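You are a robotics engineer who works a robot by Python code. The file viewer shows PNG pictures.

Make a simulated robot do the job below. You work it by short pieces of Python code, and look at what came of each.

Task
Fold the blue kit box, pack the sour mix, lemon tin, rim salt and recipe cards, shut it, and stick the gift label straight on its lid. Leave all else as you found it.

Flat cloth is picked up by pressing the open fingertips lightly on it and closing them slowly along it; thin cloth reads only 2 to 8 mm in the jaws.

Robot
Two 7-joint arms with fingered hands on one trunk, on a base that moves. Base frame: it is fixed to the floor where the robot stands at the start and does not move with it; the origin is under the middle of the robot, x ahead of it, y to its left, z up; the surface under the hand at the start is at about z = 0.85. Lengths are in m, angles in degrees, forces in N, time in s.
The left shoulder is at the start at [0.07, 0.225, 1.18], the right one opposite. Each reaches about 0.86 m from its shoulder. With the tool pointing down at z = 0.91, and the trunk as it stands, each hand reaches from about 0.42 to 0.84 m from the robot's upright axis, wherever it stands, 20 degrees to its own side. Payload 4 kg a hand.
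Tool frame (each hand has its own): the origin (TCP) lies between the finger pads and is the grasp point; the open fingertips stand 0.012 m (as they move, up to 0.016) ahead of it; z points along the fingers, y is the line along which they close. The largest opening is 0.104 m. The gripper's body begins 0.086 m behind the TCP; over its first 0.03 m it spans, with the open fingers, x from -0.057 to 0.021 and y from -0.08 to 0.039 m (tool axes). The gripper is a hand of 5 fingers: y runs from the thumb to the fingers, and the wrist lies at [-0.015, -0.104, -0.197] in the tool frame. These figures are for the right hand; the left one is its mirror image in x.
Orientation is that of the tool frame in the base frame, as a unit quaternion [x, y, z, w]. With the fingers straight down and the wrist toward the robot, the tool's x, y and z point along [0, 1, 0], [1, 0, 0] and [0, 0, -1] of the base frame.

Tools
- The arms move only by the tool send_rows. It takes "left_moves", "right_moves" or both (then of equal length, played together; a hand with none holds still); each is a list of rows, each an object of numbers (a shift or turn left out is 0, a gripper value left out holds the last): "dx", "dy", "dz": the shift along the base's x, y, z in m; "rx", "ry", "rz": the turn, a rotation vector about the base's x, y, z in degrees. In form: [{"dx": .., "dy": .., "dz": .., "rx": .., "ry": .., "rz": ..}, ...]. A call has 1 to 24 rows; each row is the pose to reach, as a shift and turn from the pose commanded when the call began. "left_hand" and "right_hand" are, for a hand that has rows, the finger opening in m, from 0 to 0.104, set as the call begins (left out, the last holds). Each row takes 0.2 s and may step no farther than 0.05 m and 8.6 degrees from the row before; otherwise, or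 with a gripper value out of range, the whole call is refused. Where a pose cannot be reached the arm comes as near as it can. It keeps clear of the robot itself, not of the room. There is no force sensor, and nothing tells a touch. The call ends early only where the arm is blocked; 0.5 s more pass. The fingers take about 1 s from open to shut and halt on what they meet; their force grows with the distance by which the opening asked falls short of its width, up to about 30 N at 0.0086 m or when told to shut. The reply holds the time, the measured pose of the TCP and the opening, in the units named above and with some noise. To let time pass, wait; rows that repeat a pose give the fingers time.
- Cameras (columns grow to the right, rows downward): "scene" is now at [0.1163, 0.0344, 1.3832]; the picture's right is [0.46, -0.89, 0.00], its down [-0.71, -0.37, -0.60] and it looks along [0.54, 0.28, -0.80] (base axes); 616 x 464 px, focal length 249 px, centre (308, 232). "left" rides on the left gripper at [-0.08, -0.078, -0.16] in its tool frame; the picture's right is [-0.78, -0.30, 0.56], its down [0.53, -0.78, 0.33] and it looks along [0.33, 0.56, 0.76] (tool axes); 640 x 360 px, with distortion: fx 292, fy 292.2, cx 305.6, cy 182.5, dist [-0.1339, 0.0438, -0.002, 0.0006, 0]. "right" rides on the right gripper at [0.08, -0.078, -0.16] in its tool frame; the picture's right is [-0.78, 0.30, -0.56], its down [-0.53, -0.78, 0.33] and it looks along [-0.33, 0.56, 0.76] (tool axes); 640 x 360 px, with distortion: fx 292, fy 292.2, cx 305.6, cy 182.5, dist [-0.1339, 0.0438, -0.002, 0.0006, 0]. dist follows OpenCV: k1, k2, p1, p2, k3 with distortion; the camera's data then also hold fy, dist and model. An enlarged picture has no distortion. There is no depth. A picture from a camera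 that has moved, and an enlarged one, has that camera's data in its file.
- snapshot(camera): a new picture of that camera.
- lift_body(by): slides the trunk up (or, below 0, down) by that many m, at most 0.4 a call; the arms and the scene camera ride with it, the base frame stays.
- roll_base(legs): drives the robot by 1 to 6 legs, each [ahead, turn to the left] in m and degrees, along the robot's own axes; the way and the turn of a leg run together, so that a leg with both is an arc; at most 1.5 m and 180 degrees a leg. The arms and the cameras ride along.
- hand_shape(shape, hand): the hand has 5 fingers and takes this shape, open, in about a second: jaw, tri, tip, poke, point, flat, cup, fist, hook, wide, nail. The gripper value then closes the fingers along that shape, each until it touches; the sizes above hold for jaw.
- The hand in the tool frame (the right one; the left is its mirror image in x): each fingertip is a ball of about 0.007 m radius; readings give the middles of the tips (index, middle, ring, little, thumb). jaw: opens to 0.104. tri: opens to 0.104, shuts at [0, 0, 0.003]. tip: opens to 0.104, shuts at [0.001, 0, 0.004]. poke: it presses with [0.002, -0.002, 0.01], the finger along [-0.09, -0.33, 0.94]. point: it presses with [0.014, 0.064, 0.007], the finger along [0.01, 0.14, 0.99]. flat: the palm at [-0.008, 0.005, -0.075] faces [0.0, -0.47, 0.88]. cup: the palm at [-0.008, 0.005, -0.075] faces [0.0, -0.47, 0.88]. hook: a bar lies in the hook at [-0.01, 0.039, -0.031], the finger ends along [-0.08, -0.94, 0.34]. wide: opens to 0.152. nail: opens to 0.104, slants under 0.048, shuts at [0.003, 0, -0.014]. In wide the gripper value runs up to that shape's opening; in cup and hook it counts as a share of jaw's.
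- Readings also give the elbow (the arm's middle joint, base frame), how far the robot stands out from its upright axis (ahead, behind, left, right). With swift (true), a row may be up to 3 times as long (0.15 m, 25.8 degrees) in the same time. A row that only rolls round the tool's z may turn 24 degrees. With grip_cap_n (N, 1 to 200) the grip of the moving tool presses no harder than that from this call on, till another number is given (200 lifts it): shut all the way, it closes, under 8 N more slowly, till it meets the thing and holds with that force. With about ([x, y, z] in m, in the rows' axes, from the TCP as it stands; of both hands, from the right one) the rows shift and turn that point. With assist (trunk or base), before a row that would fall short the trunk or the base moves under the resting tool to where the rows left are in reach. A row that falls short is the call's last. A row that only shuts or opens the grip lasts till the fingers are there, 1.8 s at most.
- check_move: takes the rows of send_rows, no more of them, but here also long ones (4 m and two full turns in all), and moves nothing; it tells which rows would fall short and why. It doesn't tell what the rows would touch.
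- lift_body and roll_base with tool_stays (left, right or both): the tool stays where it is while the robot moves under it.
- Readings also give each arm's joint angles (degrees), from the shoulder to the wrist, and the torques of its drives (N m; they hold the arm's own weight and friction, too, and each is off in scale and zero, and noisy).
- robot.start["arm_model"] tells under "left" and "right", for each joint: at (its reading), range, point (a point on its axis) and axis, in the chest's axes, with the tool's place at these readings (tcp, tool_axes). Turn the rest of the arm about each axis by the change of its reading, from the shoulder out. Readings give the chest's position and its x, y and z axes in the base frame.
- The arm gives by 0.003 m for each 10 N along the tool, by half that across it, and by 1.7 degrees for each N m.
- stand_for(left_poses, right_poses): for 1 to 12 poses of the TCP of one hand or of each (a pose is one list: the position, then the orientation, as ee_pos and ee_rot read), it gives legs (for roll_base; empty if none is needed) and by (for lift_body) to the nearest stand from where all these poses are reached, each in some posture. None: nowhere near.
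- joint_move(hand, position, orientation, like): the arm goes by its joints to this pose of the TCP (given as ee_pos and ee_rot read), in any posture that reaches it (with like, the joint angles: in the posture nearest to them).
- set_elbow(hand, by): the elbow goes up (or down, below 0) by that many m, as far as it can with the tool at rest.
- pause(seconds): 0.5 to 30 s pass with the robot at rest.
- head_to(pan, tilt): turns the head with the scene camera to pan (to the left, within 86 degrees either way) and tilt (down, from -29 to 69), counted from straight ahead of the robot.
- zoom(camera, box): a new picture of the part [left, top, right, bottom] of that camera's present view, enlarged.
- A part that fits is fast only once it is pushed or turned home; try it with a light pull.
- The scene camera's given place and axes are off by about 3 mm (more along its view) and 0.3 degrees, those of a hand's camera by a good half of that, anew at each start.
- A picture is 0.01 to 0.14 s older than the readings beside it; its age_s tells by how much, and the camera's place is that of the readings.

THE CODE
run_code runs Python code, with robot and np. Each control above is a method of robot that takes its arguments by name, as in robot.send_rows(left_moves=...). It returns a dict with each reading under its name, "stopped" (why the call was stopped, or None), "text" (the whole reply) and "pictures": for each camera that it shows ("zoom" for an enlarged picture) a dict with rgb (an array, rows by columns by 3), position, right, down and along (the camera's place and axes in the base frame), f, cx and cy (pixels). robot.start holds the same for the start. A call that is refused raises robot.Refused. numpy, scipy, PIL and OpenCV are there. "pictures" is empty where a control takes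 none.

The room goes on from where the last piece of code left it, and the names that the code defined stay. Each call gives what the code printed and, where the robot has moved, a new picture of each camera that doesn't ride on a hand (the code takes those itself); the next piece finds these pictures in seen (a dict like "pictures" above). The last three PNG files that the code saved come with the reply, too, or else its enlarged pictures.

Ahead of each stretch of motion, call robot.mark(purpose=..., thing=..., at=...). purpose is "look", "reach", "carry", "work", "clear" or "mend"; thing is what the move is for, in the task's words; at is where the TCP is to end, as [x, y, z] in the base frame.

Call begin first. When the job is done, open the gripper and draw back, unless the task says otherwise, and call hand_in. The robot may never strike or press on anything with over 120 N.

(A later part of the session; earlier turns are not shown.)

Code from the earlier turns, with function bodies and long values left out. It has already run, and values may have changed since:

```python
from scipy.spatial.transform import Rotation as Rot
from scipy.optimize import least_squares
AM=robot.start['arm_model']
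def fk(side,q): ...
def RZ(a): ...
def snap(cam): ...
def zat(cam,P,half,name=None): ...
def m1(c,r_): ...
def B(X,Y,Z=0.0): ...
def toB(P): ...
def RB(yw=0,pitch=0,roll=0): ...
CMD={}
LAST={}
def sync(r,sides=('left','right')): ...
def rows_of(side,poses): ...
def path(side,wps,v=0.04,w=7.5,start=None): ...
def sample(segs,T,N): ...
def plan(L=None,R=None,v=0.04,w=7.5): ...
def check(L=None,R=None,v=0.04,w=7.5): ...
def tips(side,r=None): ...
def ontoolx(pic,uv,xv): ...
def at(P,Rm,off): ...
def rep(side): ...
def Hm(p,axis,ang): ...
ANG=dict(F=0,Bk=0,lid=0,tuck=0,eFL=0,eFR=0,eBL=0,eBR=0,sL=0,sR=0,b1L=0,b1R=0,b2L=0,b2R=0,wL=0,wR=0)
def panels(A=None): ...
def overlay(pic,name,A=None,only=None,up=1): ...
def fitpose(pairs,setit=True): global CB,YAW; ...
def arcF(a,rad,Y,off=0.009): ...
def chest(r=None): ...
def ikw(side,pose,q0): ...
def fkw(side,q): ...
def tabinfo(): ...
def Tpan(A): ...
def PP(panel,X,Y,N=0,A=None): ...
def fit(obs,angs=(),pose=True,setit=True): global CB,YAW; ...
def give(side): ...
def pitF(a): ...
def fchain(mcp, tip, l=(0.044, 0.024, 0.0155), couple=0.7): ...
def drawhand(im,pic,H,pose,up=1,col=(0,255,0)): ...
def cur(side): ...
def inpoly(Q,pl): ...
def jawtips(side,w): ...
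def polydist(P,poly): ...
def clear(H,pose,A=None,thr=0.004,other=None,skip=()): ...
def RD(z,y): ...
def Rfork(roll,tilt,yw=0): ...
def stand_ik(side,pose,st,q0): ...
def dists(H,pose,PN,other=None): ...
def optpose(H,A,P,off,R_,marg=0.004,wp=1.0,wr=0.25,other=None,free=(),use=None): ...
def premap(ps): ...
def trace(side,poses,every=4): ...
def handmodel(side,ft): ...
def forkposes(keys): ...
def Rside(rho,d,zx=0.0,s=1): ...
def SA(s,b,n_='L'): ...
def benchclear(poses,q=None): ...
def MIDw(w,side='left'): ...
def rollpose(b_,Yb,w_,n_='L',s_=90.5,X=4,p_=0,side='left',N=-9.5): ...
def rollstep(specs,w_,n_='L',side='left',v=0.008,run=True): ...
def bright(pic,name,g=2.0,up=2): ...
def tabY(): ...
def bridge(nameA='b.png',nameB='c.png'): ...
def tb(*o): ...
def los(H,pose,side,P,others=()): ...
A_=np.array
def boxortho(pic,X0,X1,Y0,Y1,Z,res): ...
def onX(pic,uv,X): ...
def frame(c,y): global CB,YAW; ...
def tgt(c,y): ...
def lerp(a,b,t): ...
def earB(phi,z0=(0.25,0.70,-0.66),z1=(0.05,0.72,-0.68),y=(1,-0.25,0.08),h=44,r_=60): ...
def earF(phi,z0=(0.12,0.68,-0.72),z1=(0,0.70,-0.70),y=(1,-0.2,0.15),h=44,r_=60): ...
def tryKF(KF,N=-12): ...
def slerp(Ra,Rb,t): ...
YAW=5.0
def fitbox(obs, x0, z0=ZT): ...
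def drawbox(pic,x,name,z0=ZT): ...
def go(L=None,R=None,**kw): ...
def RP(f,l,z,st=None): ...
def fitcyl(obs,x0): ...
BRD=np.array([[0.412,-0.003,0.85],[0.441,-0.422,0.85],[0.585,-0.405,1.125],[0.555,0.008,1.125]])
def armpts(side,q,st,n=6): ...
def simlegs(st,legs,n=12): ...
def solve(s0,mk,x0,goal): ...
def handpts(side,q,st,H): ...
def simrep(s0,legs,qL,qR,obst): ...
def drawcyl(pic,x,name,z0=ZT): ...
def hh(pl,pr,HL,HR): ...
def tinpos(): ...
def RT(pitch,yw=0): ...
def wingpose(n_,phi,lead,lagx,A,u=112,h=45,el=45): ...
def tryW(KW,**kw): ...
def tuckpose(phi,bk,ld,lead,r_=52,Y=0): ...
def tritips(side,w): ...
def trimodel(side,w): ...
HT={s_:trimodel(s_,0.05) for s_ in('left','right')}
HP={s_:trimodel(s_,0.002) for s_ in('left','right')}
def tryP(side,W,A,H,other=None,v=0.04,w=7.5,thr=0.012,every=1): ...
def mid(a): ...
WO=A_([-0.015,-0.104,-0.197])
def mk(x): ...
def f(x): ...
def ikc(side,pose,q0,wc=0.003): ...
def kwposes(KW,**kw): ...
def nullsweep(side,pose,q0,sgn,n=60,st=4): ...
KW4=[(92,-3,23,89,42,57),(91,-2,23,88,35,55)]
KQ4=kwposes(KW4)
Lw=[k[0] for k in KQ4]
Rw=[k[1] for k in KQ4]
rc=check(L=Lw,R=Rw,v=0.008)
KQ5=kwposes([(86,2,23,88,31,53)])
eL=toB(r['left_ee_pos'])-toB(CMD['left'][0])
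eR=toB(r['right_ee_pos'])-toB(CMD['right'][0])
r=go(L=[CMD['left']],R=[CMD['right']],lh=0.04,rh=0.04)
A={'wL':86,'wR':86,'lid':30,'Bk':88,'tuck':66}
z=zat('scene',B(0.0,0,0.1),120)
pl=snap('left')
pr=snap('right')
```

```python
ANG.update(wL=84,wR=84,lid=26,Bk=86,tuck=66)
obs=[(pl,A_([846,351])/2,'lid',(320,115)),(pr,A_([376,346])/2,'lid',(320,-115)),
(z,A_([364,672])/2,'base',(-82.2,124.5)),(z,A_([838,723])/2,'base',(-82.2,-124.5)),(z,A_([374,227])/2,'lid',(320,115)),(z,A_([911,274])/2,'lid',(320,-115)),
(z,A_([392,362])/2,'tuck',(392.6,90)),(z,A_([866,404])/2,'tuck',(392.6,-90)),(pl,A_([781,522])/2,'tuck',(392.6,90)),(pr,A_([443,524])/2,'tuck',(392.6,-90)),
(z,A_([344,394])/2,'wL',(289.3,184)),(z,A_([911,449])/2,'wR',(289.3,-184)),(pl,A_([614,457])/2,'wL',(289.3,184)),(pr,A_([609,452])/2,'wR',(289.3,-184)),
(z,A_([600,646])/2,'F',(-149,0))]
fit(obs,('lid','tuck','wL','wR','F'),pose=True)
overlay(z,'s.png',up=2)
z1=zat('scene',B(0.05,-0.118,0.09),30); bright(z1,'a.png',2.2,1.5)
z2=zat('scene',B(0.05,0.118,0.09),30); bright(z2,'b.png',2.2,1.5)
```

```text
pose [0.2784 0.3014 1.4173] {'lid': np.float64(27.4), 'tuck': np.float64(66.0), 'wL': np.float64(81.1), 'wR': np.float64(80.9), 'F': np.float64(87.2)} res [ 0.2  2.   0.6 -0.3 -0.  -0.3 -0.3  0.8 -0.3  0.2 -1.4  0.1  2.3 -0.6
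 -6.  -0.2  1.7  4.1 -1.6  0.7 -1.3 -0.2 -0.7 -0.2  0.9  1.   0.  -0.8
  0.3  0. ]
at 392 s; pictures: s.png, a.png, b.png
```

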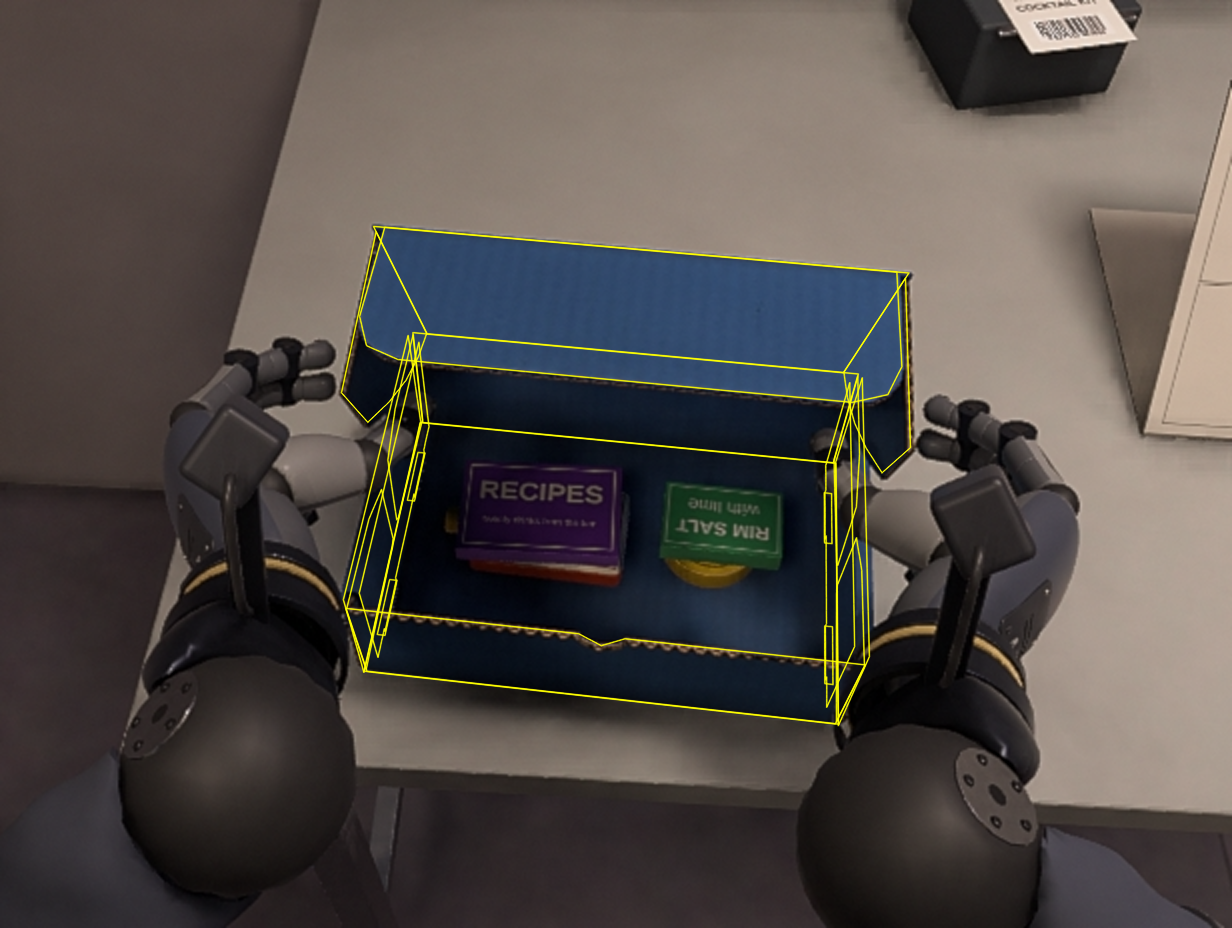

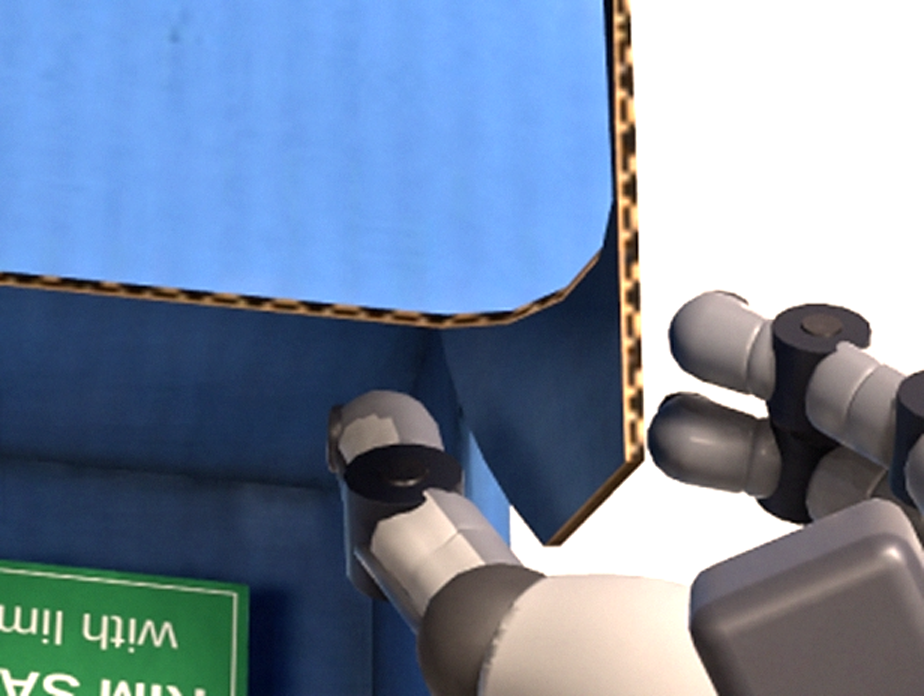

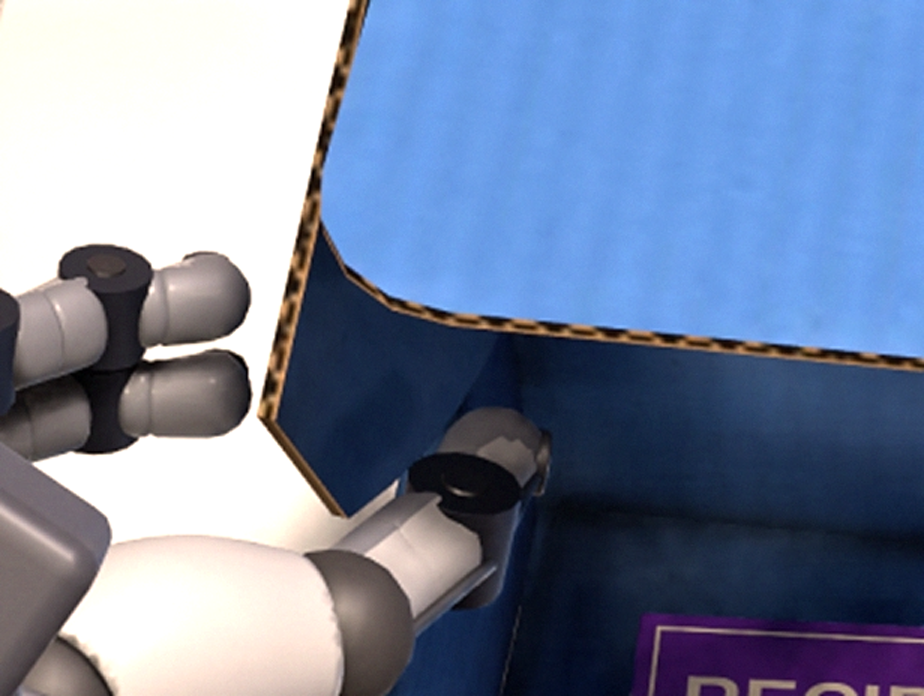

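```python
ANG.update(F=87)
def bdir(v): return RZ(YAW)@A_(v,float)
qL0=[27,34,-14,100,67,-64,33]
for beta in (30,45):
  for gam in (10,25,40):
    for roll in (0,45,90):
        zz=A_([-np.sin(np.radians(gam))*np.cos(np.radians(beta)),-np.cos(np.radians(gam))*np.cos(np.radians(beta)),-np.sin(np.radians(beta))])
        R_=RD(zz,[1,0,0])
        R2=R_@RZ(roll); 
        if R2[2,1]<-1e-3 and roll>0: R2=R_@RZ(-roll)
        ps=(B(0.103,0.02,0.055),R2)
        q,e,el=ikc('left',ps,qL0)
        print(beta,gam,roll,np.round(q).astype(int),round(e,1),'wr',np.round(toB(ps[0]+R2@[0.015,-0.104,-0.197])*1000),clear(HP['left'],ps,ANG,0.02))
```

```text
30 10 0 [ 26  14 -24  74  73 -51  14] 0.0 wr [ 30. 209. 148.] lid:t1=-15 lid:t2=-10 Bk:t3=-9 Bk:t2=-8 Bk:t1=-6 Bk:palm=-6 eBL:palm=-6 lid:palm=-5
30 10 45 [ 33   4  -7  47  96 -73 -58] 0.0 wr [ 70. 239.  86.] Bk:t1=-14 lid:t1=-14 Bk:t2=-10 wL:t1=-9 Bk:t3=-6 iL:t1=-2 eBL:t1=-1 sL:t1=-1
30 10 90 [  56    4  -53    7  144  -94 -116] 2.6 wr [147. 239.  63.] Bk:i2=-3 lid:i2=-3 Bk:i3=-2 lid:i3=-2 lid:i1=5 Bk:t1=7 lid:t1=7 wL:t1=7
30 25 0 [ 35  12 -25  62  78 -65   9] 0.0 wr [ 78. 215. 161.] Bk:t2=-8 Bk:t3=-8 lid:t2=-7 lid:t1=-5 Bk:t1=-2 lid:t3=-2 Bk:palm=12 eBL:palm=13
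30 25 45 [ 49   2  -5  20  90 -84 -63] 0.0 wr [117. 239.  95.] Bk:t2=-2 Bk:t1=-2 Bk:t3=-1 lid:t1=0 lid:t2=4 Bk:i3=6 wL:t1=10 lid:i3=11
30 25 90 [  57    3  -53    7  138  -97 -108] 5.1 wr [189. 226.  63.] Bk:i3=-2 Bk:i2=-1 lid:i2=-1 lid:i3=0 Bk:t3=8 lid:i1=12 Bk:t2=13 Bk:i1=14
30 40 0 [ 46   8 -28  45  78 -76   4] 0.0 wr [126. 206. 176.] Bk:t2=-2 Bk:t3=-2 lid:t2=-2 lid:t3=-1 Bk:t1=9 lid:t1=9 Bk:i3=13 Bk:m3=14
30 40 45 [ 58   2 -33   7 109 -86 -61] 1.8 wr [160. 229. 107.] Bk:t3=1 Bk:t2=3 Bk:i3=5 Bk:t1=10 lid:t1=10 lid:t2=11 lid:i3=11 lid:t3=13
30 40 90 [  59    2  -47    7  126 -100 -100] 7.2 wr [225. 207.  65.] Bk:i3=-2 Bk:i2=1 lid:i2=1 lid:i3=2 Bk:t3=7 Bk:m3=14 Bk:m2=16 Bk:t2=17
45 10 0 [ 29  17 -31  82  53 -54  31] 0.0 wr [ 24. 177. 193.] lid:cuff=-17 wL:cuff=-17 lid:t1=-15 lid:t2=-11 Bk:t3=-10 lid:palm=-9 wL:palm=-9 Bk:t2=-7
45 10 45 [ 31  10 -18  62  87 -63 -45] 0.0 wr [ 65. 223. 141.] lid:t1=-15 Bk:t1=-13 Bk:t2=-11 lid:t2=-11 Bk:t3=-7 wL:cam=1 lid:palm=2 wL:palm=2
45 10 90 [  59    2  -37    8  116  -91 -111] 0.4 wr [142. 230. 120.] Bk:i2=-3 Bk:i3=-2 lid:i2=-2 lid:i3=-2 Bk:t1=4 lid:t1=4 lid:i1=5 Bk:t2=8
45 25 0 [ 37  16 -34  74  61 -63  26] 0.0 wr [ 63. 178. 207.] Bk:t2=-10 Bk:t3=-10 lid:t2=-9 lid:t3=-7 lid:t1=-4 lid:cuff=3 wL:cuff=3 Bk:t1=7
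45 25 45 [ 39   8 -20  51  87 -72 -43] 0.0 wr [102. 221. 152.] Bk:t2=-4 Bk:t1=-4 lid:t1=-4 Bk:t3=-3 lid:t2=-3 Bk:i3=6 lid:t3=6 lid:cam=11
45 25 90 [  61    1  -43    7  117  -93 -104] 2.3 wr [176. 220. 121.] Bk:i2=-1 Bk:i3=-1 lid:i2=-1 lid:i3=-1 Bk:t3=8 lid:i1=10 Bk:t2=11 Bk:t1=13
45 40 0 [ 44  13 -37  64  64 -72  23] 0.0 wr [100. 167. 223.] Bk:t2=-6 Bk:t3=-6 lid:t2=-6 lid:t3=-6 lid:t1=7 Bk:t1=13 Bk:i3=14 Bk:m3=15
45 40 45 [ 49   5 -23  37  84 -80 -43] 0.0 wr [136. 211. 166.] Bk:t2=0 Bk:t3=0 lid:t2=3 lid:t3=5 Bk:t1=6 Bk:i3=6 lid:t1=6 lid:i3=14
45 40 90 [ 63   1 -51   7 120 -94 -97] 4.0 wr [206. 205. 126.] Bk:i3=-2 Bk:i2=0 lid:i2=0 lid:i3=1 Bk:t3=7 Bk:t2=14 lid:i1=14 Bk:m3=15
at 392 s; pictures: none, as the robot has not moved
```

```python
def straddle(th,phi,bk=89,r_=50,w=0.05,gapf=0.0,gapt=0.0,Y=0):
    A={'Bk':bk,'lid':180-bk-th,'tuck':phi,'wL':88,'wR':88}; n=8.6
    d=w*1000+15; ph=np.radians(phi)
    P2=A_([r_*np.cos(ph)+(n+gapt)*np.sin(ph),r_*np.sin(ph)-(n+gapt)*np.cos(ph)])
    dh=P2[1]+n+gapf; a=np.sqrt(max(d*d-dh*dh,1))-P2[0]
    Pt=PP('lid',320+P2[0],Y,P2[1],A); Pf=PP('lid',320-a,Y,-(n+gapf),A)
    y=toB(Pf)-toB(Pt); pitch=np.degrees(np.arctan2(y[2],y[0]))
    Rm=RB(0,pitch); tip=toB(PP('tuck',392.6,0,0,A))*1000
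    return at(Pt,Rm,[0,-0.008-w/2,0.003]),A,pitch,a,tip
q=[30,30,-50,120,0,-90,90]
KS=[(66.6,66,86,14,4),(62,74,87,8,0),(55,84,88,3,0),(46,92,89,1,0),(37,99,90,0,0),(30,102,90,0,0),(25,101,90,0,0),(22,99,90,0,0)]
for th,phi,bk,gf,gt in KS:
    ps,A,pitch,a,tip=straddle(th,phi,bk,gapf=gf,gapt=gt)
    q,e,el=ikc('right',ps,q)
    print(th,phi,'TCP',np.round(toB(ps[0])*1000),'pitch %.0f a %.0f'%(pitch,a),'tip',np.round(tip),np.round(q).astype(int),round(e,1),'wr',np.round(ps[0]+ps[1]@WO,3),clear(HT['right'],ps,A,0.012))
```

```text
66.6 66 TCP [  6.  -0. 246.] pitch 10 a -16 tip [-49.  -0. 225.] [  69   17  -71  119   28 -111   81] 0.0 wr [0.149 0.283 1.275] tuck:t3=4
62 74 TCP [ -8.  -0. 226.] pitch 11 a -3 tip [-60.   0. 204.] [  77   19  -83  122   31 -107   93] 0.0 wr [0.13  0.283 1.251] tuck:t3=0 lid:i3=8 lid:m3=8 tuck:i3=8 tuck:m3=8
55 84 TCP [-23.   0. 203.] pitch 13 a 10 tip [-70.   0. 174.] [  81   18  -94  125   31 -105  103] 0.0 wr [0.109 0.282 1.222] tuck:t3=0 lid:i3=3 lid:m3=3 tuck:i3=7 tuck:m3=7
46 92 TCP [-39.  -0. 178.] pitch 21 a 18 tip [-78.   0. 141.] [  81   15 -104  128   20 -109  112] 0.0 wr [0.072 0.281 1.176] tuck:t3=0 lid:m3=1 lid:i3=1 lid:r2=10 lid:r1=10 tuck:r2=10 tuck:r1=10 lid:rk=11
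37 99 TCP [-49.   0. 153.] pitch 29 a 26 tip [-80.  -0. 110.] [  88    6 -122  127   19 -111  130] 0.0 wr [0.043 0.281 1.127] lid:m3=0 lid:i3=0 tuck:t3=0 lid:r2=4 lid:r1=4 lid:rk=4 tuck:rk=4 tuck:r2=4
30 102 TCP [-55.   0. 135.] pitch 36 a 29 tip [-79.   0.  89.] [  98  -11 -138  124   28 -111  154] 0.0 wr [0.024 0.28  1.086] lid:m3=0 lid:i3=0 tuck:t3=0 lid:r2=1 lid:r1=1 tuck:r2=1 tuck:r1=1 lid:rk=2
25 101 TCP [-60.   0. 123.] pitch 41 a 28 tip [-80.   0.  75.] [  99  -19 -143  122   33 -111  162] 0.9 wr [0.011 0.28  1.056] lid:m3=0 lid:i3=0 tuck:t3=0 lid:r2=2 lid:r1=2 lid:rk=2 tuck:rk=2 tuck:r2=2
22 99 TCP [-64.   0. 116.] pitch 44 a 26 tip [-82.   0.  67.] [  98  -19 -143  121   33 -111  161] 2.1 wr [0.003 0.28  1.038] lid:m3=0 lid:i3=0 tuck:t3=0 lid:r2=4 lid:r1=4 lid:rk=4 tuck:rk=4 tuck:r2=4
at 392 s; pictures: none, as the robot has not moved
```

```python
for w_ in (0.065,0.075):
  HJ=handmodel('right',jawtips('right',w_)); q=[30,30,-50,120,0,-90,90]
  for th,phi,bk,gf,gt in KS:
    ps,A,pitch,a,tip=straddle(th,phi,bk,gapf=gf,gapt=gt,w=w_)
    q,e,el=ikc('right',ps,q)
    print(w_,th,phi,'TCP',np.round(toB(ps[0])*1000),'pitch %.0f a %.0f'%(pitch,a),'tip',np.round(tip),np.round(q).astype(int),round(e,1),'wr',np.round(ps[0]+ps[1]@WO,3),clear(HJ,ps,A,0.012))
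```

```text
0.065 66.6 66 TCP [ 14.  -0. 230.] pitch -14 a 17 tip [-49.  -0. 225.] [  71   15  -64  102   51 -109   74] 0.0 wr [0.242 0.286 1.299] tuck:t3=4
0.065 62 74 TCP [  1.  -0. 212.] pitch -11 a 28 tip [-60.   0. 204.] [ 79  19 -79 108  56 -99  85] 0.0 wr [0.215 0.285 1.277] tuck:t3=0 lid:i3=8 lid:m3=8 lid:r3=11
0.065 55 84 TCP [-14.  -0. 191.] pitch -6 a 39 tip [-70.   0. 174.] [ 84  20 -89 114  53 -94  94] 0.0 wr [0.182 0.284 1.25 ] tuck:t3=0 lid:i3=3 lid:m3=3 lid:r3=6
0.065 46 92 TCP [-28.   0. 168.] pitch 2 a 46 tip [-78.   0. 141.] [ 85  19 -99 120  43 -94 105] 0.0 wr [0.138 0.283 1.212] tuck:t3=0 lid:i3=1 lid:m3=1 lid:r3=4
0.065 37 99 TCP [-37.  -0. 145.] pitch 11 a 53 tip [-80.  -0. 110.] [  83   16 -106  123   31  -98  113] 0.0 wr [0.102 0.282 1.17 ] lid:i3=0 lid:m3=0 tuck:t3=0 lid:r3=3
0.065 30 102 TCP [-42.  -0. 128.] pitch 18 a 56 tip [-79.   0.  89.] [  79   14 -110  124   19 -103  116] 0.0 wr [0.077 0.281 1.136] lid:i3=0 lid:m3=0 tuck:t3=0 lid:r3=3
0.065 25 101 TCP [-47.  -0. 117.] pitch 23 a 55 tip [-80.   0.  75.] [  72   14 -111  123    8 -108  114] 0.0 wr [0.059 0.281 1.111] lid:i3=0 lid:m3=0 tuck:t3=0 lid:r3=3
0.065 22 99 TCP [-51.   0. 111.] pitch 26 a 53 tip [-82.   0.  67.] [  64   16 -107  123   -3 -110  106] 0.0 wr [0.049 0.281 1.095] lid:i3=0 lid:m3=0 tuck:t3=0 lid:r3=3 F:t3=8
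0.075 66.6 66 TCP [ 18.  -0. 223.] pitch -22 a 32 tip [-49.  -0. 225.] [  71   14  -63   95   57 -109   71] 0.0 wr [0.274 0.286 1.297] tuck:t3=4
0.075 62 74 TCP [  5.   0. 206.] pitch -18 a 43 tip [-60.   0. 204.] [ 79  19 -77 101  62 -98  80] 0.0 wr [0.246 0.286 1.277] tuck:t3=0 lid:i3=8 lid:m3=8 lid:r3=11
0.075 55 84 TCP [-10.   0. 185.] pitch -13 a 53 tip [-70.   0. 174.] [ 83  20 -88 108  60 -92  89] 0.0 wr [0.211 0.285 1.252] tuck:t3=0 lid:i3=3 lid:m3=3 lid:r3=6
0.075 46 92 TCP [-23.   0. 162.] pitch -4 a 60 tip [-78.   0. 141.] [ 85  20 -96 115  50 -90 100] 0.0 wr [0.167 0.284 1.219] tuck:t3=0 lid:i3=1 lid:m3=1 lid:r3=4
0.075 37 99 TCP [-31.   0. 140.] pitch 4 a 67 tip [-80.  -0. 110.] [  84   18 -103  120   38  -93  109] 0.0 wr [0.129 0.283 1.181] lid:i3=0 lid:m3=0 tuck:t3=0 lid:r3=3
0.075 30 102 TCP [-36.  -0. 125.] pitch 11 a 70 tip [-79.   0.  89.] [  81   16 -107  122   27  -97  113] 0.0 wr [0.103 0.282 1.15 ] lid:i3=0 lid:m3=0 tuck:t3=0 lid:r3=3
0.075 25 101 TCP [-40.   0. 115.] pitch 16 a 69 tip [-80.   0.  75.] [  76   15 -109  122   18 -102  114] 0.0 wr [0.084 0.282 1.127] lid:i3=0 lid:m3=0 tuck:t3=0 lid:r3=3
0.075 22 99 TCP [-44.  -0. 109.] pitch 19 a 67 tip [-82.   0.  67.] [  72   16 -108  122   11 -105  112] 0.0 wr [0.072 0.281 1.113] lid:i3=0 lid:m3=0 tuck:t3=0 lid:r3=3 F:t3=8
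at 392 s; pictures: none, as the robot has not moved
```

```python
def transit(side,p0,p1,H,A,n=2,marg=0.016,dmin=0.325,dmax=0.62,x0=None,extra=None):
    cpos,cA=chest(); sg=1 if side=='left' else -1; SH=cpos+cA@[0.07,0.225*sg,0]; wo=A_([0.015*sg,-0.104,-0.197])
    PN={k:v for k,v in panels(A).items() if k in ('F','Bk','lid','tuck','wL','wR','sL','sR')}
    def mk(x):
        W=[p0]
        for k in range(n):
            a=(k+1)/(n+1); W.append((p0[0]+a*(p1[0]-p0[0])+RZ(YAW)@x[6*k:6*k+3]/1000,Rot.from_rotvec(np.radians(x[6*k+3:6*k+6])).as_matrix()@slerp(p0[1],p1[1],a)))
        return W+[p1]
    def f(x):
        W=mk(x); out=[]
        for a,b in zip(W[:-1],W[1:]):
            for t in (0.2,0.4,0.6,0.8,1.0):
                ps=(a[0]+t*(b[0]-a[0]),slerp(a[1],b[1],t))
                d=np.linalg.norm(ps[0]+ps[1]@wo-SH); out.append((max(dmin-d,0)+max(d-dmax,0))*3000)
                D=dists(H,ps,PN,None); out.append(sum(np.maximum(marg-dd,0).max() for dd in D.values())*3000)
                if extra: out.append(extra(ps))
            out+=list((b[0]-a[0])*120)
        return np.r_[out,x*np.tile([.03,.03,.03,.3,.3,.3],n)]
    s=least_squares(f,np.zeros(6*n) if x0 is None else np.array(x0,float),max_nfev=30,x_scale=10); print(np.round(s.x),round(s.cost))
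    return mk(s.x)
H40={sd:trimodel(sd,0.04) for sd in ('left','right')}
outL=(CMD['left'][0]+RZ(YAW)@[-0.022,0.008,0],CMD['left'][1]); outR=(CMD['right'][0]+RZ(YAW)@[-0.022,-0.008,0],CMD['right'][1])
print(clear(H40['left'],CMD['left'],ANG,0.02),'|',clear(H40['left'],outL,ANG,0.025))
WS=0.07
Pt0=PP('tuck',370,0,-8.6); hovT=at(Pt0+[0,0,0.035],RB(0,-4),[0,-0.008-WS/2,0.003])
WRt=transit('right',outR,hovT,H40['right'],ANG,n=2,x0=[-50,-30,10,0,0,0,-70,-20,30,0,0,0])
P=tryP('right',WRt,ANG,H40['right'],thr=0.016)
rc=check(R=WRt)
```

```text
wL:m3=12 wL:i3=13 | wL:i3=18 wL:m3=21 wL:t3=23
[-40. -23.   6. -27. -33. -82. -74. -15.  22. -35. -14. -33.] 811
0 [ -37. -126.  157.] [  5  25 -55 134 -48 -95 147] 0.0 brd 0.245 wR:i3=15
1 [ -39. -124.  161.] [   6   19  -57  130  -55 -102  144] 0.0 brd 0.253 wR:i3=14
2 [ -42. -122.  166.] [   8   14  -59  126  -62 -108  141] 0.0 brd 0.262 wR:i3=14
3 [ -44. -120.  170.] [   7    8  -58  121  -70 -111  137] 0.0 brd 0.268 
4 [ -46. -119.  174.] [   5    1  -55  116  -80 -111  134] 0.0 brd 0.275 
5 [ -48. -117.  178.] [   4   -5  -52  110  -88 -111  132] 0.0 brd 0.282 
6 [ -50. -115.  182.] [   3  -11  -48  104  -97 -111  132] 0.0 brd 0.290 
7 [ -52. -113.  186.] [   2  -17  -43   97 -105 -111  133] 0.0 brd 0.297 
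8 [ -54. -111.  190.] [   2  -19  -41   94 -111 -111  134] 1.1 brd 0.305 
9 [ -56. -110.  195.] [   2  -19  -39   92 -115 -111  133] 2.9 brd 0.306 
10 [ -58. -108.  199.] [   2  -19  -37   90 -120 -111  132] 4.5 brd 0.306 
11 [ -60. -104.  204.] [   2  -19  -39   91 -120 -111  126] 3.9 brd 0.312 
12 [-61. -99. 209.] [   2  -19  -41   92 -119 -111  118] 2.9 brd 0.320 
13 [-63. -94. 214.] [   3  -19  -44   94 -117 -111  110] 2.0 brd 0.328 
14 [-64. -89. 219.] [   4  -19  -46   96 -115 -111  101] 1.2 brd 0.334 
15 [-66. -84. 224.] [   5  -19  -49   99 -112 -111   93] 0.6 brd 0.337 
16 [-67. -80. 229.] [   6  -19  -51  101 -109 -111   84] 0.2 brd 0.340 tuck:t3=15
17 [-69. -75. 234.] [   7  -19  -52  105 -106 -111   76] 0.0 brd 0.344 
18 [-70. -70. 239.] [   8  -19  -54  108 -102 -111   67] 0.1 brd 0.347 
19 [-72. -65. 244.] [   9  -19  -55  111  -99 -111   59] 0.3 brd 0.351 
20 [-73. -60. 249.] [  10  -19  -55  114  -95 -111   51] 0.8 brd 0.355 
21 [-71. -55. 253.] [  11  -19  -55  117  -90 -111   45] 1.3 brd 0.358 
22 [-60. -48. 255.] [  13  -19  -53  119  -82 -111   40] 1.4 brd 0.354 
23 [-49. -41. 257.] [  16  -19  -50  121  -74 -111   36] 1.7 brd 0.348 
24 [-38. -34. 259.] [  18  -19  -47  122  -65 -111   32] 2.0 brd 0.344 tuck:t3=16
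25 [-27. -28. 261.] [  21  -19  -43  122  -57 -111   29] 2.4 brd 0.341 
26 [-16. -21. 263.] [  23  -19  -39  122  -48 -111   26] 2.8 brd 0.339 
27 [ -5. -14. 265.] [  26  -19  -35  120  -39 -111   23] 3.2 brd 0.338 
28 [  6.  -7. 267.] [  29  -19  -30  118  -30 -111   20] 3.7 brd 0.334 
29 [ 17.  -0. 269.] [  32  -19  -26  114  -21 -111   18] 4.1 brd 0.328 
30 rows; right hand would fall short: row 6, 7, 8, 9, 10, 11, 12, 13, 14, 15, 16, 17, 18, 19, 20, 21, 22, 23, 24 (row 6: the arm would meet the other arm; short by 0.006 m and 9.0 degrees; another posture of the arm reaches the last pose; with assist the robot looks for a place from which the rows are in reach)
right fingertips at the last pose, as now bent (base frame): [[0.323, 0.312, 1.114], [0.323, 0.294, 1.114], [0.294, 0.277, 1.177], [0.293, 0.266, 1.184], [0.268, 0.301, 1.119]]
at 392 s; pictures: scene
```

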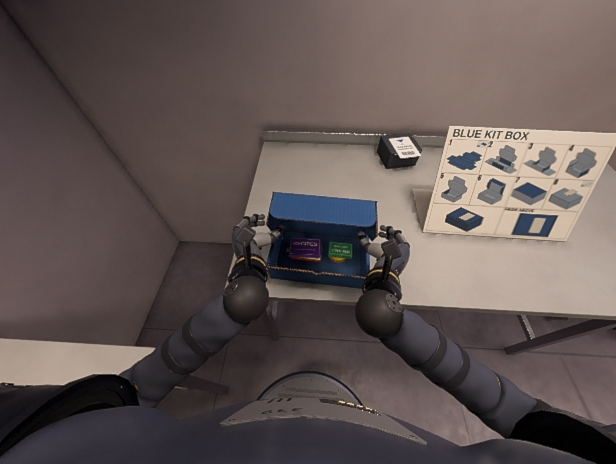

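```python
beta,gam=30,42
zz=A_([-np.sin(np.radians(gam))*np.cos(np.radians(beta)),-np.cos(np.radians(gam))*np.cos(np.radians(beta)),-np.sin(np.radians(beta))])
RBS=RD(zz,[1,0,0]); bsL=(B(0.1055,0.012,0.056),RBS); preL=(B(0.128,0.05,0.075),RBS)
print(clear(HP['left'],bsL,ANG,0.02),'|',clear(HP['left'],preL,ANG,0.03))
midL=(B(0.05,0.215,0.15),slerp(outL[1],RBS,0.55))
WL1=transit('left',outL,midL,H40['left'],ANG,n=1,x0=[-30,40,0,0,0,0])
WL2=transit('left',midL,preL,HP['left'],ANG,n=1,x0=[40,30,0,0,0,0],marg=0.02)
P=tryP('left',WL1+WL2[1:]+[bsL],ANG,H40['left'],thr=0.016)
rc=check(L=WL1+WL2[1:]+[bsL])
```

```text
Bk:t2=1 Bk:t3=1 lid:t2=1 lid:t3=2 lid:t1=13 Bk:t1=14 Bk:i3=15 Bk:m3=16 | Bk:t3=23 lid:t3=23 Bk:t2=27 lid:t2=27
[-32.  20. -42.  22. -51.  47.] 1145
[21. -0.  8. -0.  1. -0.] 368
0 [-36. 133. 153.] [ -4  26 -43 134 -45 -77 142] 0.0 brd 0.460 
1 [-35. 141. 147.] [ -5  26 -45 129 -56 -76 148] 0.0 brd 0.465 
2 [-33. 150. 141.] [ -6  25 -47 124 -66 -76 154] 0.0 brd 0.469 wL:t3=15
3 [-32. 158. 135.] [ -5  25 -48 118 -75 -77 160] 0.0 brd 0.474 wL:t3=15
4 [-30. 167. 129.] [ -4  24 -50 112 -83 -80 166] 0.0 brd 0.479 
5 [-28. 175. 123.] [ -3  23 -50 106 -90 -83 168] 0.6 brd 0.484 
6 [-27. 184. 117.] [  4  25 -58 101 -90 -93 168] 1.7 brd 0.489 sL:t1=14
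7 [-25. 192. 111.] [  11   26  -66   95  -90 -103  168] 2.7 brd 0.482 table:cuff=14 sL:t1=16
8 [-20. 194. 113.] [  5  28 -58 100 -90 -91 168] 2.2 brd 0.497 
9 [-14. 196. 117.] [ -2  28 -48 105 -90 -77 168] 1.6 brd 0.500 
10 [ -8. 198. 120.] [-10  27 -37 109 -90 -61 168] 0.9 brd 0.501 
11 [ -2. 199. 123.] [-16  23 -26 112 -90 -44 168] 0.0 brd 0.503 
12 [  4. 201. 126.] [-15  28 -25 116 -76 -39 160] 0.0 brd 0.505 
13 [ 10. 203. 129.] [-12  36 -26 119 -61 -37 154] 0.0 brd 0.507 
14 [ 16. 205. 132.] [ -8  45 -28 121 -46 -36 150] 0.0 brd 0.510 
15 [ 22. 206. 135.] [ -2  53 -31 121 -33 -33 148] 0.0 brd 0.513 
16 [ 28. 208. 138.] [  6  60 -37 120 -19 -29 145] 0.0 brd 0.516 
17 [ 34. 210. 141.] [ 17  66 -46 118  -4 -23 139] 0.0 brd 0.519 
18 [ 40. 212. 145.] [ 34  70 -61 114  16 -16 128] 0.0 brd 0.522 
19 [ 46. 214. 148.] [ 64  71 -92 109  44  -9 110] 0.0 brd 0.525 
20 [ 55. 209. 148.] [ 56  68 -78 103  96 -18  56] 0.0 brd 0.515 
21 [ 75. 181. 138.] [ 55  60 -73  94 107 -27  41] 0.0 brd 0.481 
22 [ 94. 154. 128.] [ 56  51 -71  84 112 -36  30] 0.0 brd 0.447 
23 [112. 127. 117.] [ 57  42 -70  73 116 -45  21] 0.0 brd 0.415 lid:t3=12 wL:t3=12
24 [117. 100. 102.] [ 59  34 -70  62 118 -53  13] 0.0 brd 0.383 lid:t3=7 wL:t3=9 lid:t2=14 wL:t2=14
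25 [123.  72.  87.] [ 61  24 -70  48 119 -61   5] 0.0 brd 0.352 lid:t3=7 Bk:t3=11 lid:t2=15
26 [124.  43.  72.] [ 63  15 -70  34 120 -68  -3] 0.0 brd 0.322 Bk:t3=3 lid:t3=3 lid:t2=13 Bk:t2=15
27 [106.  12.  56.] [ 60  16 -71  41 118 -62   1] 0.0 brd 0.292 lid:t3=-10 lid:t2=-10 Bk:t2=-9 Bk:t3=-8 lid:t1=8 Bk:t1=11
28 rows; left hand would fall short: row 6, 7, 8, 9, 10 (row 6: joint 7 at its end (1 is at the shoulder); short by 0.007 m and 5.0 degrees; another posture of the arm reaches the last pose; with assist the robot looks for a place from which the rows are in reach)
left fingertips at the last pose, as now bent (base frame): [[0.403, 0.296, 0.904], [0.403, 0.306, 0.89], [0.409, 0.371, 0.919], [0.411, 0.384, 0.913], [0.358, 0.326, 0.917]]
at 392 s; pictures: scene
```

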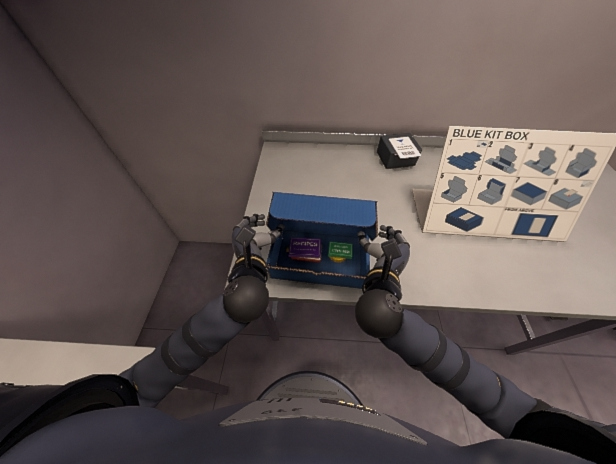

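```python
def fkw(side,q):
    c,A=chest(); p,R_,_=fk(side,q); return (c+A@p,A@R_)
from scipy.interpolate import CubicSpline
def jplan(side,q0,q1,Hf,A,n=2,marg=0.016,x0=None,N=16,extra=None,wx=0.12):
    q0=A_(q0,float);q1=A_(q1,float); rg=A_(AM[side]['range']); ts=np.linspace(0,1,n+2)
    PN={k:v for k,v in panels(A).items() if k in ('F','Bk','lid','tuck','wL','wR','sL','sR')}
    def Q(x):
        K=np.array([q0+t*(q1-q0) for t in ts]); K[1:-1]+=x.reshape(n,7); return CubicSpline(ts,K,bc_type='natural')(np.linspace(0,1,N+1))
    def f(x):
        qs=Q(x); PS=[fkw(side,q) for q in qs]; out=[]
        for i,(q,ps) in enumerate(zip(qs,PS)):
            if 0<i<N:
                D=dists(Hf(i/N),ps,PN,None); out.append(sum(np.maximum(marg-dd,0).max() for dd in D.values())*3000)
                out.append((np.maximum(rg[:,0]+8-q,0)+np.maximum(q-rg[:,1]+8,0)).sum()*3)
                if extra: out.append(extra(ps))
            if i: out+=list((ps[0]-PS[i-1][0])*300)
        return np.r_[out,x*wx]
    s=least_squares(f,np.zeros(7*n) if x0 is None else A_(x0,float),max_nfev=25,x_scale=5); print(np.round(s.x),round(s.cost))
    qs=Q(s.x); return [fkw(side,q) for q in qs],qs
def fixends(PS,p0,p1):
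    N=len(PS)-1; d0=p0[0]-PS[0][0]; d1=p1[0]-PS[-1][0]
    out=[(ps[0]+d0*(1-i/N)+d1*i/N,ps[1]) for i,ps in enumerate(PS)]; out[0]=p0; out[-1]=p1; return out
q0,_=ikw('right',outR,LAST['r']['right_joint angles']); q1,e,_=ikc('right',hovT,[70,17,-70,105,45,-105,75]); print(np.round(q0),np.round(q1),e)
PSr,qs=jplan('right',q0,q1,lambda t:H40['right'],ANG,x0=[0,15,0,0,0,0,0,0,15,0,5,0,0,0])
PSr=fixends(PSr,outR,hovT)
for q,ps in zip(qs,PSr): print(np.round(toB(ps[0])*1000),np.round(q).astype(int),clear(H40['right'],ps,ANG,0.016))
q0,_=ikw('left',outL,LAST['r']['left_joint angles']); q1,e,_=ikc('left',preL,[46,10,-28,45,78,-76,4]); print(np.round(q0),np.round(q1),e)
PSl,qs=jplan('left',q0,q1,lambda t:H40['left'] if t<0.55 else HP['left'],ANG,x0=[0,20,0,0,0,0,0,0,25,0,5,0,0,0],marg=0.02)
PSl=fixends(PSl,outL,preL)
for i,(q,ps) in enumerate(zip(qs,PSl)): print(np.round(toB(ps[0])*1000),np.round(q).astype(int),clear(H40['left'] if i<9 else HP['left'],ps,ANG,0.02),'hh %.3f'%hh(ps,PSr[i],H40['left'],H40['right']))
rc=check(L=PSl,R=PSr)
```

```text
[  4.  28. -54. 135. -45. -92. 149.] [  87.   19.  -78.  109.   57. -100.   86.] 0.00020412414389095186
[ 14.  42. -14.  11.  10.  10.  -7. -12.  22.  19.  16.  -5.  11. -18.] 827
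[ -37. -126.  155.] [  4  28 -54 135 -45 -92 149] wR:i3=15
[ -26. -129.  147.] [ 14  38 -61 135 -35 -90 144] wR:i3=15
[ -17. -156.  135.] [ 24  48 -68 136 -26 -89 139] wR:t3=15
[  -9. -198.  129.] [ 32  56 -73 136 -17 -87 134] 
[  -3. -239.  131.] [ 39  63 -76 136  -9 -86 129] 
[   2. -264.  141.] [ 44  67 -77 137  -3 -85 123] 
[  10. -266.  157.] [ 47  67 -75 137   2 -84 116] 
[  21. -247.  179.] [ 47  65 -70 137   6 -84 110] 
[  32. -217.  202.] [ 47  61 -63 137   9 -84 103] 
[  41. -182.  226.] [ 46  55 -57 136  11 -84  97] 
[  47. -147.  246.] [ 46  48 -53 135  15 -85  92] lid:t3=16
[  50. -112.  260.] [ 49  42 -51 132  19 -86  88] lid:t3=16 tuck:t3=16
[ 48. -75. 266.] [ 53  37 -52 129  25 -89  86] 
[ 42. -40. 268.] [ 60  32 -56 124  32 -91  85] 
[ 31. -13. 267.] [ 68  28 -63 120  40 -94  84] 
[ 22.   1. 266.] [ 77  23 -70 114  48 -97  85] 
[ 17.  -0. 269.] [  87   19  -78  109   57 -100   86] 
[ -4.  26. -42. 135. -40. -78. 140.] [ 56.   8. -31.  31.  82. -79.  -2.] 0.0005663205691941611
[  6.  24.  -0.  15.  18. -12.   9.  -1.  12.   6.  15.  12.   8.  -5.] 613
[-37. 129. 155.] [ -4  26 -42 135 -40 -78 140] wL:i3=18 hh 0.148
[-24. 149. 119.] [  2  31 -42 132 -28 -82 135] wL:t3=18 hh 0.193
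[-15. 176.  90.] [  7  36 -42 129 -16 -86 128] sL:t3=19 hh 0.219
[ -9. 207.  71.] [ 13  39 -41 125  -4 -89 122]  hh 0.258
[ -4. 232.  60.] [ 17  42 -40 122   6 -91 114]  hh 0.298
[  3. 247.  56.] [ 21  44 -39 117  16 -91 105]  hh 0.328
[ 15. 247.  55.] [ 24  43 -37 112  25 -89  95]  hh 0.338
[ 33. 234.  57.] [ 27  41 -35 107  32 -85  83]  hh 0.331
[ 55. 214.  61.] [ 29  38 -33 101  38 -81  71]  hh 0.317
[ 78. 190.  65.] [ 31  34 -31  94  44 -76  59]  hh 0.304
[101. 165.  67.] [ 34  29 -29  86  50 -73  47]  hh 0.288
[119. 142.  66.] [ 36  25 -28  78  55 -70  36] Bk:t3=20 eBL:t3=20 hh 0.249
[131. 121.  63.] [ 39  21 -28  70  60 -70  27] Bk:t2=20 hh 0.207
[136. 101.  61.] [ 43  17 -28  60  66 -71  19]  hh 0.169
[137.  83.  61.] [ 47  14 -29  51  71 -73  11]  hh 0.145
[134.  65.  66.] [ 51  11 -30  41  77 -76   4]  hh 0.134
[128.  50.  75.] [ 56   8 -31  31  82 -79  -2]  hh 0.137
20 rows; every row is in reach
left fingertips at the last pose, as now bent (base frame): [[0.424, 0.335, 0.923], [0.424, 0.345, 0.909], [0.431, 0.41, 0.938], [0.432, 0.422, 0.932], [0.379, 0.365, 0.936]]
right fingertips at the last pose, as now bent (base frame): [[0.323, 0.312, 1.114], [0.323, 0.294, 1.114], [0.294, 0.277, 1.177], [0.293, 0.266, 1.184], [0.268, 0.301, 1.119]]
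at 392 s; pictures: scene
```

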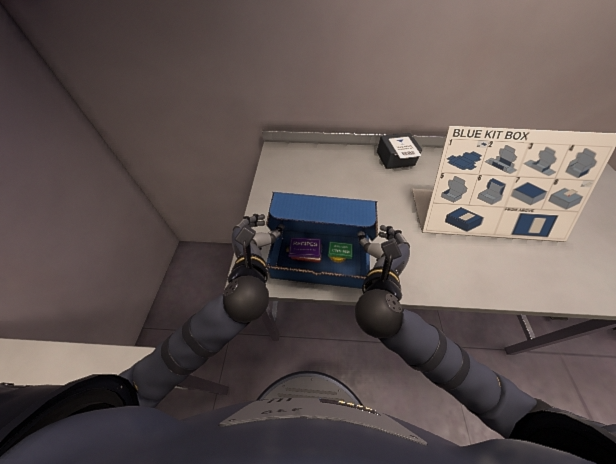

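```python
dzl=[0,20,38,48,52,52,48,42,35,28,22,17,13,9,5,2,0]; dyl=[0,4,4,-5,-18,-28,-28,-20,-10,0,0,0,0,0,0,0,0]; dxl=[0,-8,-10,-8,-4,2,6,8,8,6,4,2,0,0,0,0,0]
PL=[(ps[0]+RZ(YAW)@A_([dx,dy,dz])/1000,ps[1]) for ps,dx,dy,dz in zip(PSl,dxl,dyl,dzl)]
dyr=[0,-10,-6,8,28,42,42,32,16,4,0,0,0,0,0,0,0]; dzr=[0,4,12,18,20,20,18,14,10,6,4,4,2,0,0,0,0]; dxr=[0,-6,-6,-2,4,8,10,8,4,0,0,0,0,0,0,0,0]
PR=[(ps[0]+RZ(YAW)@A_([dx,dy,dz])/1000,ps[1]) for ps,dx,dy,dz in zip(PSr,dxr,dyr,dzr)]
qa=LAST['r']['left_joint angles']; qb=LAST['r']['right_joint angles']
for i,(a,b) in enumerate(zip(PL,PR)):
    qa,ea=ikw('left',a,qa); qb,eb=ikw('right',b,qb); Wp=b[0]+H40['right'][0]@b[1].T
    print(i,np.round(toB(a[0])*1000),np.round(qa).astype(int),round(ea,1),clear(H40['left'] if i<9 else HP['left'],a,ANG,0.016),'||',np.round(toB(b[0])*1000),np.round(qb).astype(int),round(eb,1),clear(H40['right'],b,ANG,0.016),'brd %.2f'%(polydist(Wp,np.array(BRD))-H40['right'][1]).min())
rc=check(L=PL,R=PR)
```

```text
0 [-37. 129. 155.] [ -4  26 -42 135 -40 -78 140] 0.0  || [ -37. -126.  155.] [  4  28 -54 135 -45 -92 149] 0.0 wR:i3=15 brd 0.24
1 [-32. 153. 139.] [  0  29 -39 136 -27 -84 130] 0.0  || [ -32. -139.  151.] [  7  37 -54 137 -36 -87 140] 0.0  brd 0.23
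2 [-25. 180. 128.] [  5  32 -35 135 -15 -91 120] 0.0  || [ -23. -162.  147.] [ 12  45 -53 138 -27 -85 129] 0.0  brd 0.21
3 [-17. 202. 119.] [ 11  33 -32 132  -5 -97 111] 0.0  || [ -11. -190.  147.] [ 16  49 -52 138 -19 -87 120] 0.0  brd 0.19
4 [ -8. 214. 112.] [  16   33  -31  127    4 -102  103] 0.0  || [   1. -211.  151.] [ 21  51 -51 137 -12 -90 111] 0.0  brd 0.17
5 [  5. 219. 108.] [  22   33  -30  122   12 -104   96] 0.0  || [  10. -222.  161.] [ 26  51 -51 137  -6 -93 104] 0.0  brd 0.17
6 [ 21. 219. 103.] [  25   33  -29  115   20 -102   88] 0.0  || [  20. -224.  175.] [ 29  51 -50 136  -1 -93  99] 0.0  brd 0.16
7 [ 41. 214.  99.] [ 28  33 -27 109  28 -97  78] 0.0  || [  29. -215.  193.] [ 33  51 -49 136   3 -92  95] 0.0  brd 0.16
8 [ 63. 204.  96.] [ 30  32 -26 102  35 -90  68] 0.0  || [  36. -201.  212.] [ 35  51 -48 136   7 -89  92] 0.0  brd 0.17
9 [ 84. 190.  93.] [ 32  30 -25  95  42 -83  57] 0.0  || [  41. -178.  232.] [ 38  50 -47 136  10 -87  89] 0.0  brd 0.19
10 [105. 165.  89.] [ 34  27 -25  87  48 -77  46] 0.0  || [  47. -147.  250.] [ 42  46 -47 135  14 -87  87] 0.0  brd 0.20
11 [121. 142.  83.] [ 37  24 -25  79  53 -74  36] 0.0  || [  50. -112.  264.] [ 46  40 -47 132  19 -88  85] 0.0  brd 0.23
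12 [131. 121.  76.] [ 39  20 -25  71  59 -73  27] 0.0  || [ 48. -75. 268.] [ 50  35 -49 129  24 -90  82] 0.0  brd 0.25
13 [136. 101.  70.] [ 43  16 -25  62  63 -73  19] 0.0  || [ 42. -40. 268.] [ 55  29 -50 124  29 -94  79] 0.0  brd 0.28
14 [137.  83.  66.] [ 46  13 -24  52  67 -75  11] 0.0  || [ 31. -13. 267.] [  59   23  -53  120   34 -100   76] 0.0  brd 0.30
15 [134.  65.  68.] [ 50   9 -23  42  71 -78   4] 0.0  || [ 22.   1. 266.] [  64   17  -56  114   37 -107   74] 0.0  brd 0.32
16 [128.  50.  75.] [ 55   6 -22  31  74 -82  -3] 0.0  || [ 17.  -0. 269.] [  74   15  -64  109   45 -111   77] 0.0  brd 0.33
20 rows; every row is in reach
left fingertips at the last pose, as now bent (base frame): [[0.424, 0.335, 0.923], [0.424, 0.345, 0.909], [0.431, 0.41, 0.938], [0.432, 0.422, 0.932], [0.379, 0.365, 0.936]]
right fingertips at the last pose, as now bent (base frame): [[0.323, 0.312, 1.114], [0.323, 0.294, 1.114], [0.294, 0.277, 1.177], [0.293, 0.266, 1.184], [0.268, 0.301, 1.119]]
at 392 s; pictures: scene
```

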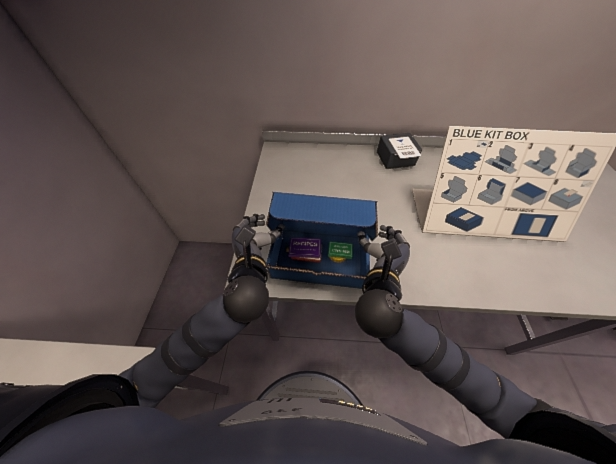

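```python
robot.mark(purpose='reach',thing='tuck flap and back wall of the blue kit box',at=hovT[0].tolist())
Lw=[(PL[0][0],PL[0][1],0.015)]+PL[1:4]; Rw=[(PR[0][0],PR[0][1],0.015)]+PR[1:4]
rc=check(L=Lw,R=Rw); assert 'every row' in rc['text']
r=go(L=Lw,R=Rw)
rc=check(L=PL[4:],R=PR[4:]); assert 'every row' in rc['text']
r=go(L=PL[4:],R=PR[4:],lh=0.0,rh=WS)
z=zat('scene',B(0.02,0,0.12),120); overlay(z,'s.png',up=2)
pl=snap('left'); overlay(pl,'l.png',up=2); pr=snap('right'); overlay(pr,'r.png',up=2)
rep('left');rep('right')
```

```text
8 rows; every row is in reach
left fingertips at the last pose, as now bent (base frame): [[0.276, 0.523, 0.971], [0.263, 0.528, 0.962], [0.206, 0.522, 1.005], [0.193, 0.526, 1.003], [0.245, 0.476, 0.971]]
right fingertips at the last pose, as now bent (base frame): [[0.298, 0.1, 1.007], [0.29, 0.088, 0.996], [0.226, 0.08, 1.023], [0.216, 0.071, 1.021], [0.254, 0.131, 0.989]]
left N 8 box [-19.  202.1 119.8] err [-2.   0.3  0.8] 0.2deg w 0.0411 q [10.7, 34.0, -32.8, 132.6, -4.8, -97.7, 111.9]
right N 8 box [ -10.8 -191.1  145.6] err [ 0.2 -0.7 -0.9] 0.1deg w 0.0398 q [15.9, 48.9, -52.0, 138.2, -18.9, -86.7, 119.2]
15 rows; every row is in reach
left fingertips at the last pose, as now bent (base frame): [[0.424, 0.335, 0.923], [0.424, 0.345, 0.909], [0.429, 0.409, 0.938], [0.43, 0.421, 0.932], [0.379, 0.365, 0.936]]
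right fingertips at the last pose, as now bent (base frame): [[0.323, 0.312, 1.114], [0.323, 0.294, 1.114], [0.294, 0.277, 1.176], [0.293, 0.266, 1.183], [0.268, 0.301, 1.119]]
left N 15 box [127.5  50.7  76.2] err [-0.5  0.7  1.2] 0.2deg w 0.0001 q [54.0, 7.5, -26.1, 33.8, 77.9, -80.9, -1.3]
right N 15 box [ 17.6   0.6 268.6] err [0.3 0.6 0. ] 0.3deg w 0.0693 q [73.3, 14.7, -63.9, 108.7, 44.8, -111.6, 76.1]
left tips box [[130.5, 43.0, 73.5], [125.6, 50.1, 75.9]] tool [[-0.0026, 0.007, 0.0046], [-0.0001, -0.0011, 0.0016]] tq [18.18, 0.37, 2.39, 6.76, 0.98, 0.0, -0.04]
right tips box [[59.4, 9.4, 261.6], [-26.0, 1.0, 268.0]] tool [[0.0087, 0.0422, 0.004], [0.0005, -0.0434, 0.0037]] tq [15.33, -0.1, 6.75, 1.49, -0.57, 0.22, -0.08]
at 397 s; pictures: scene, s.png, l.png, r.png
```

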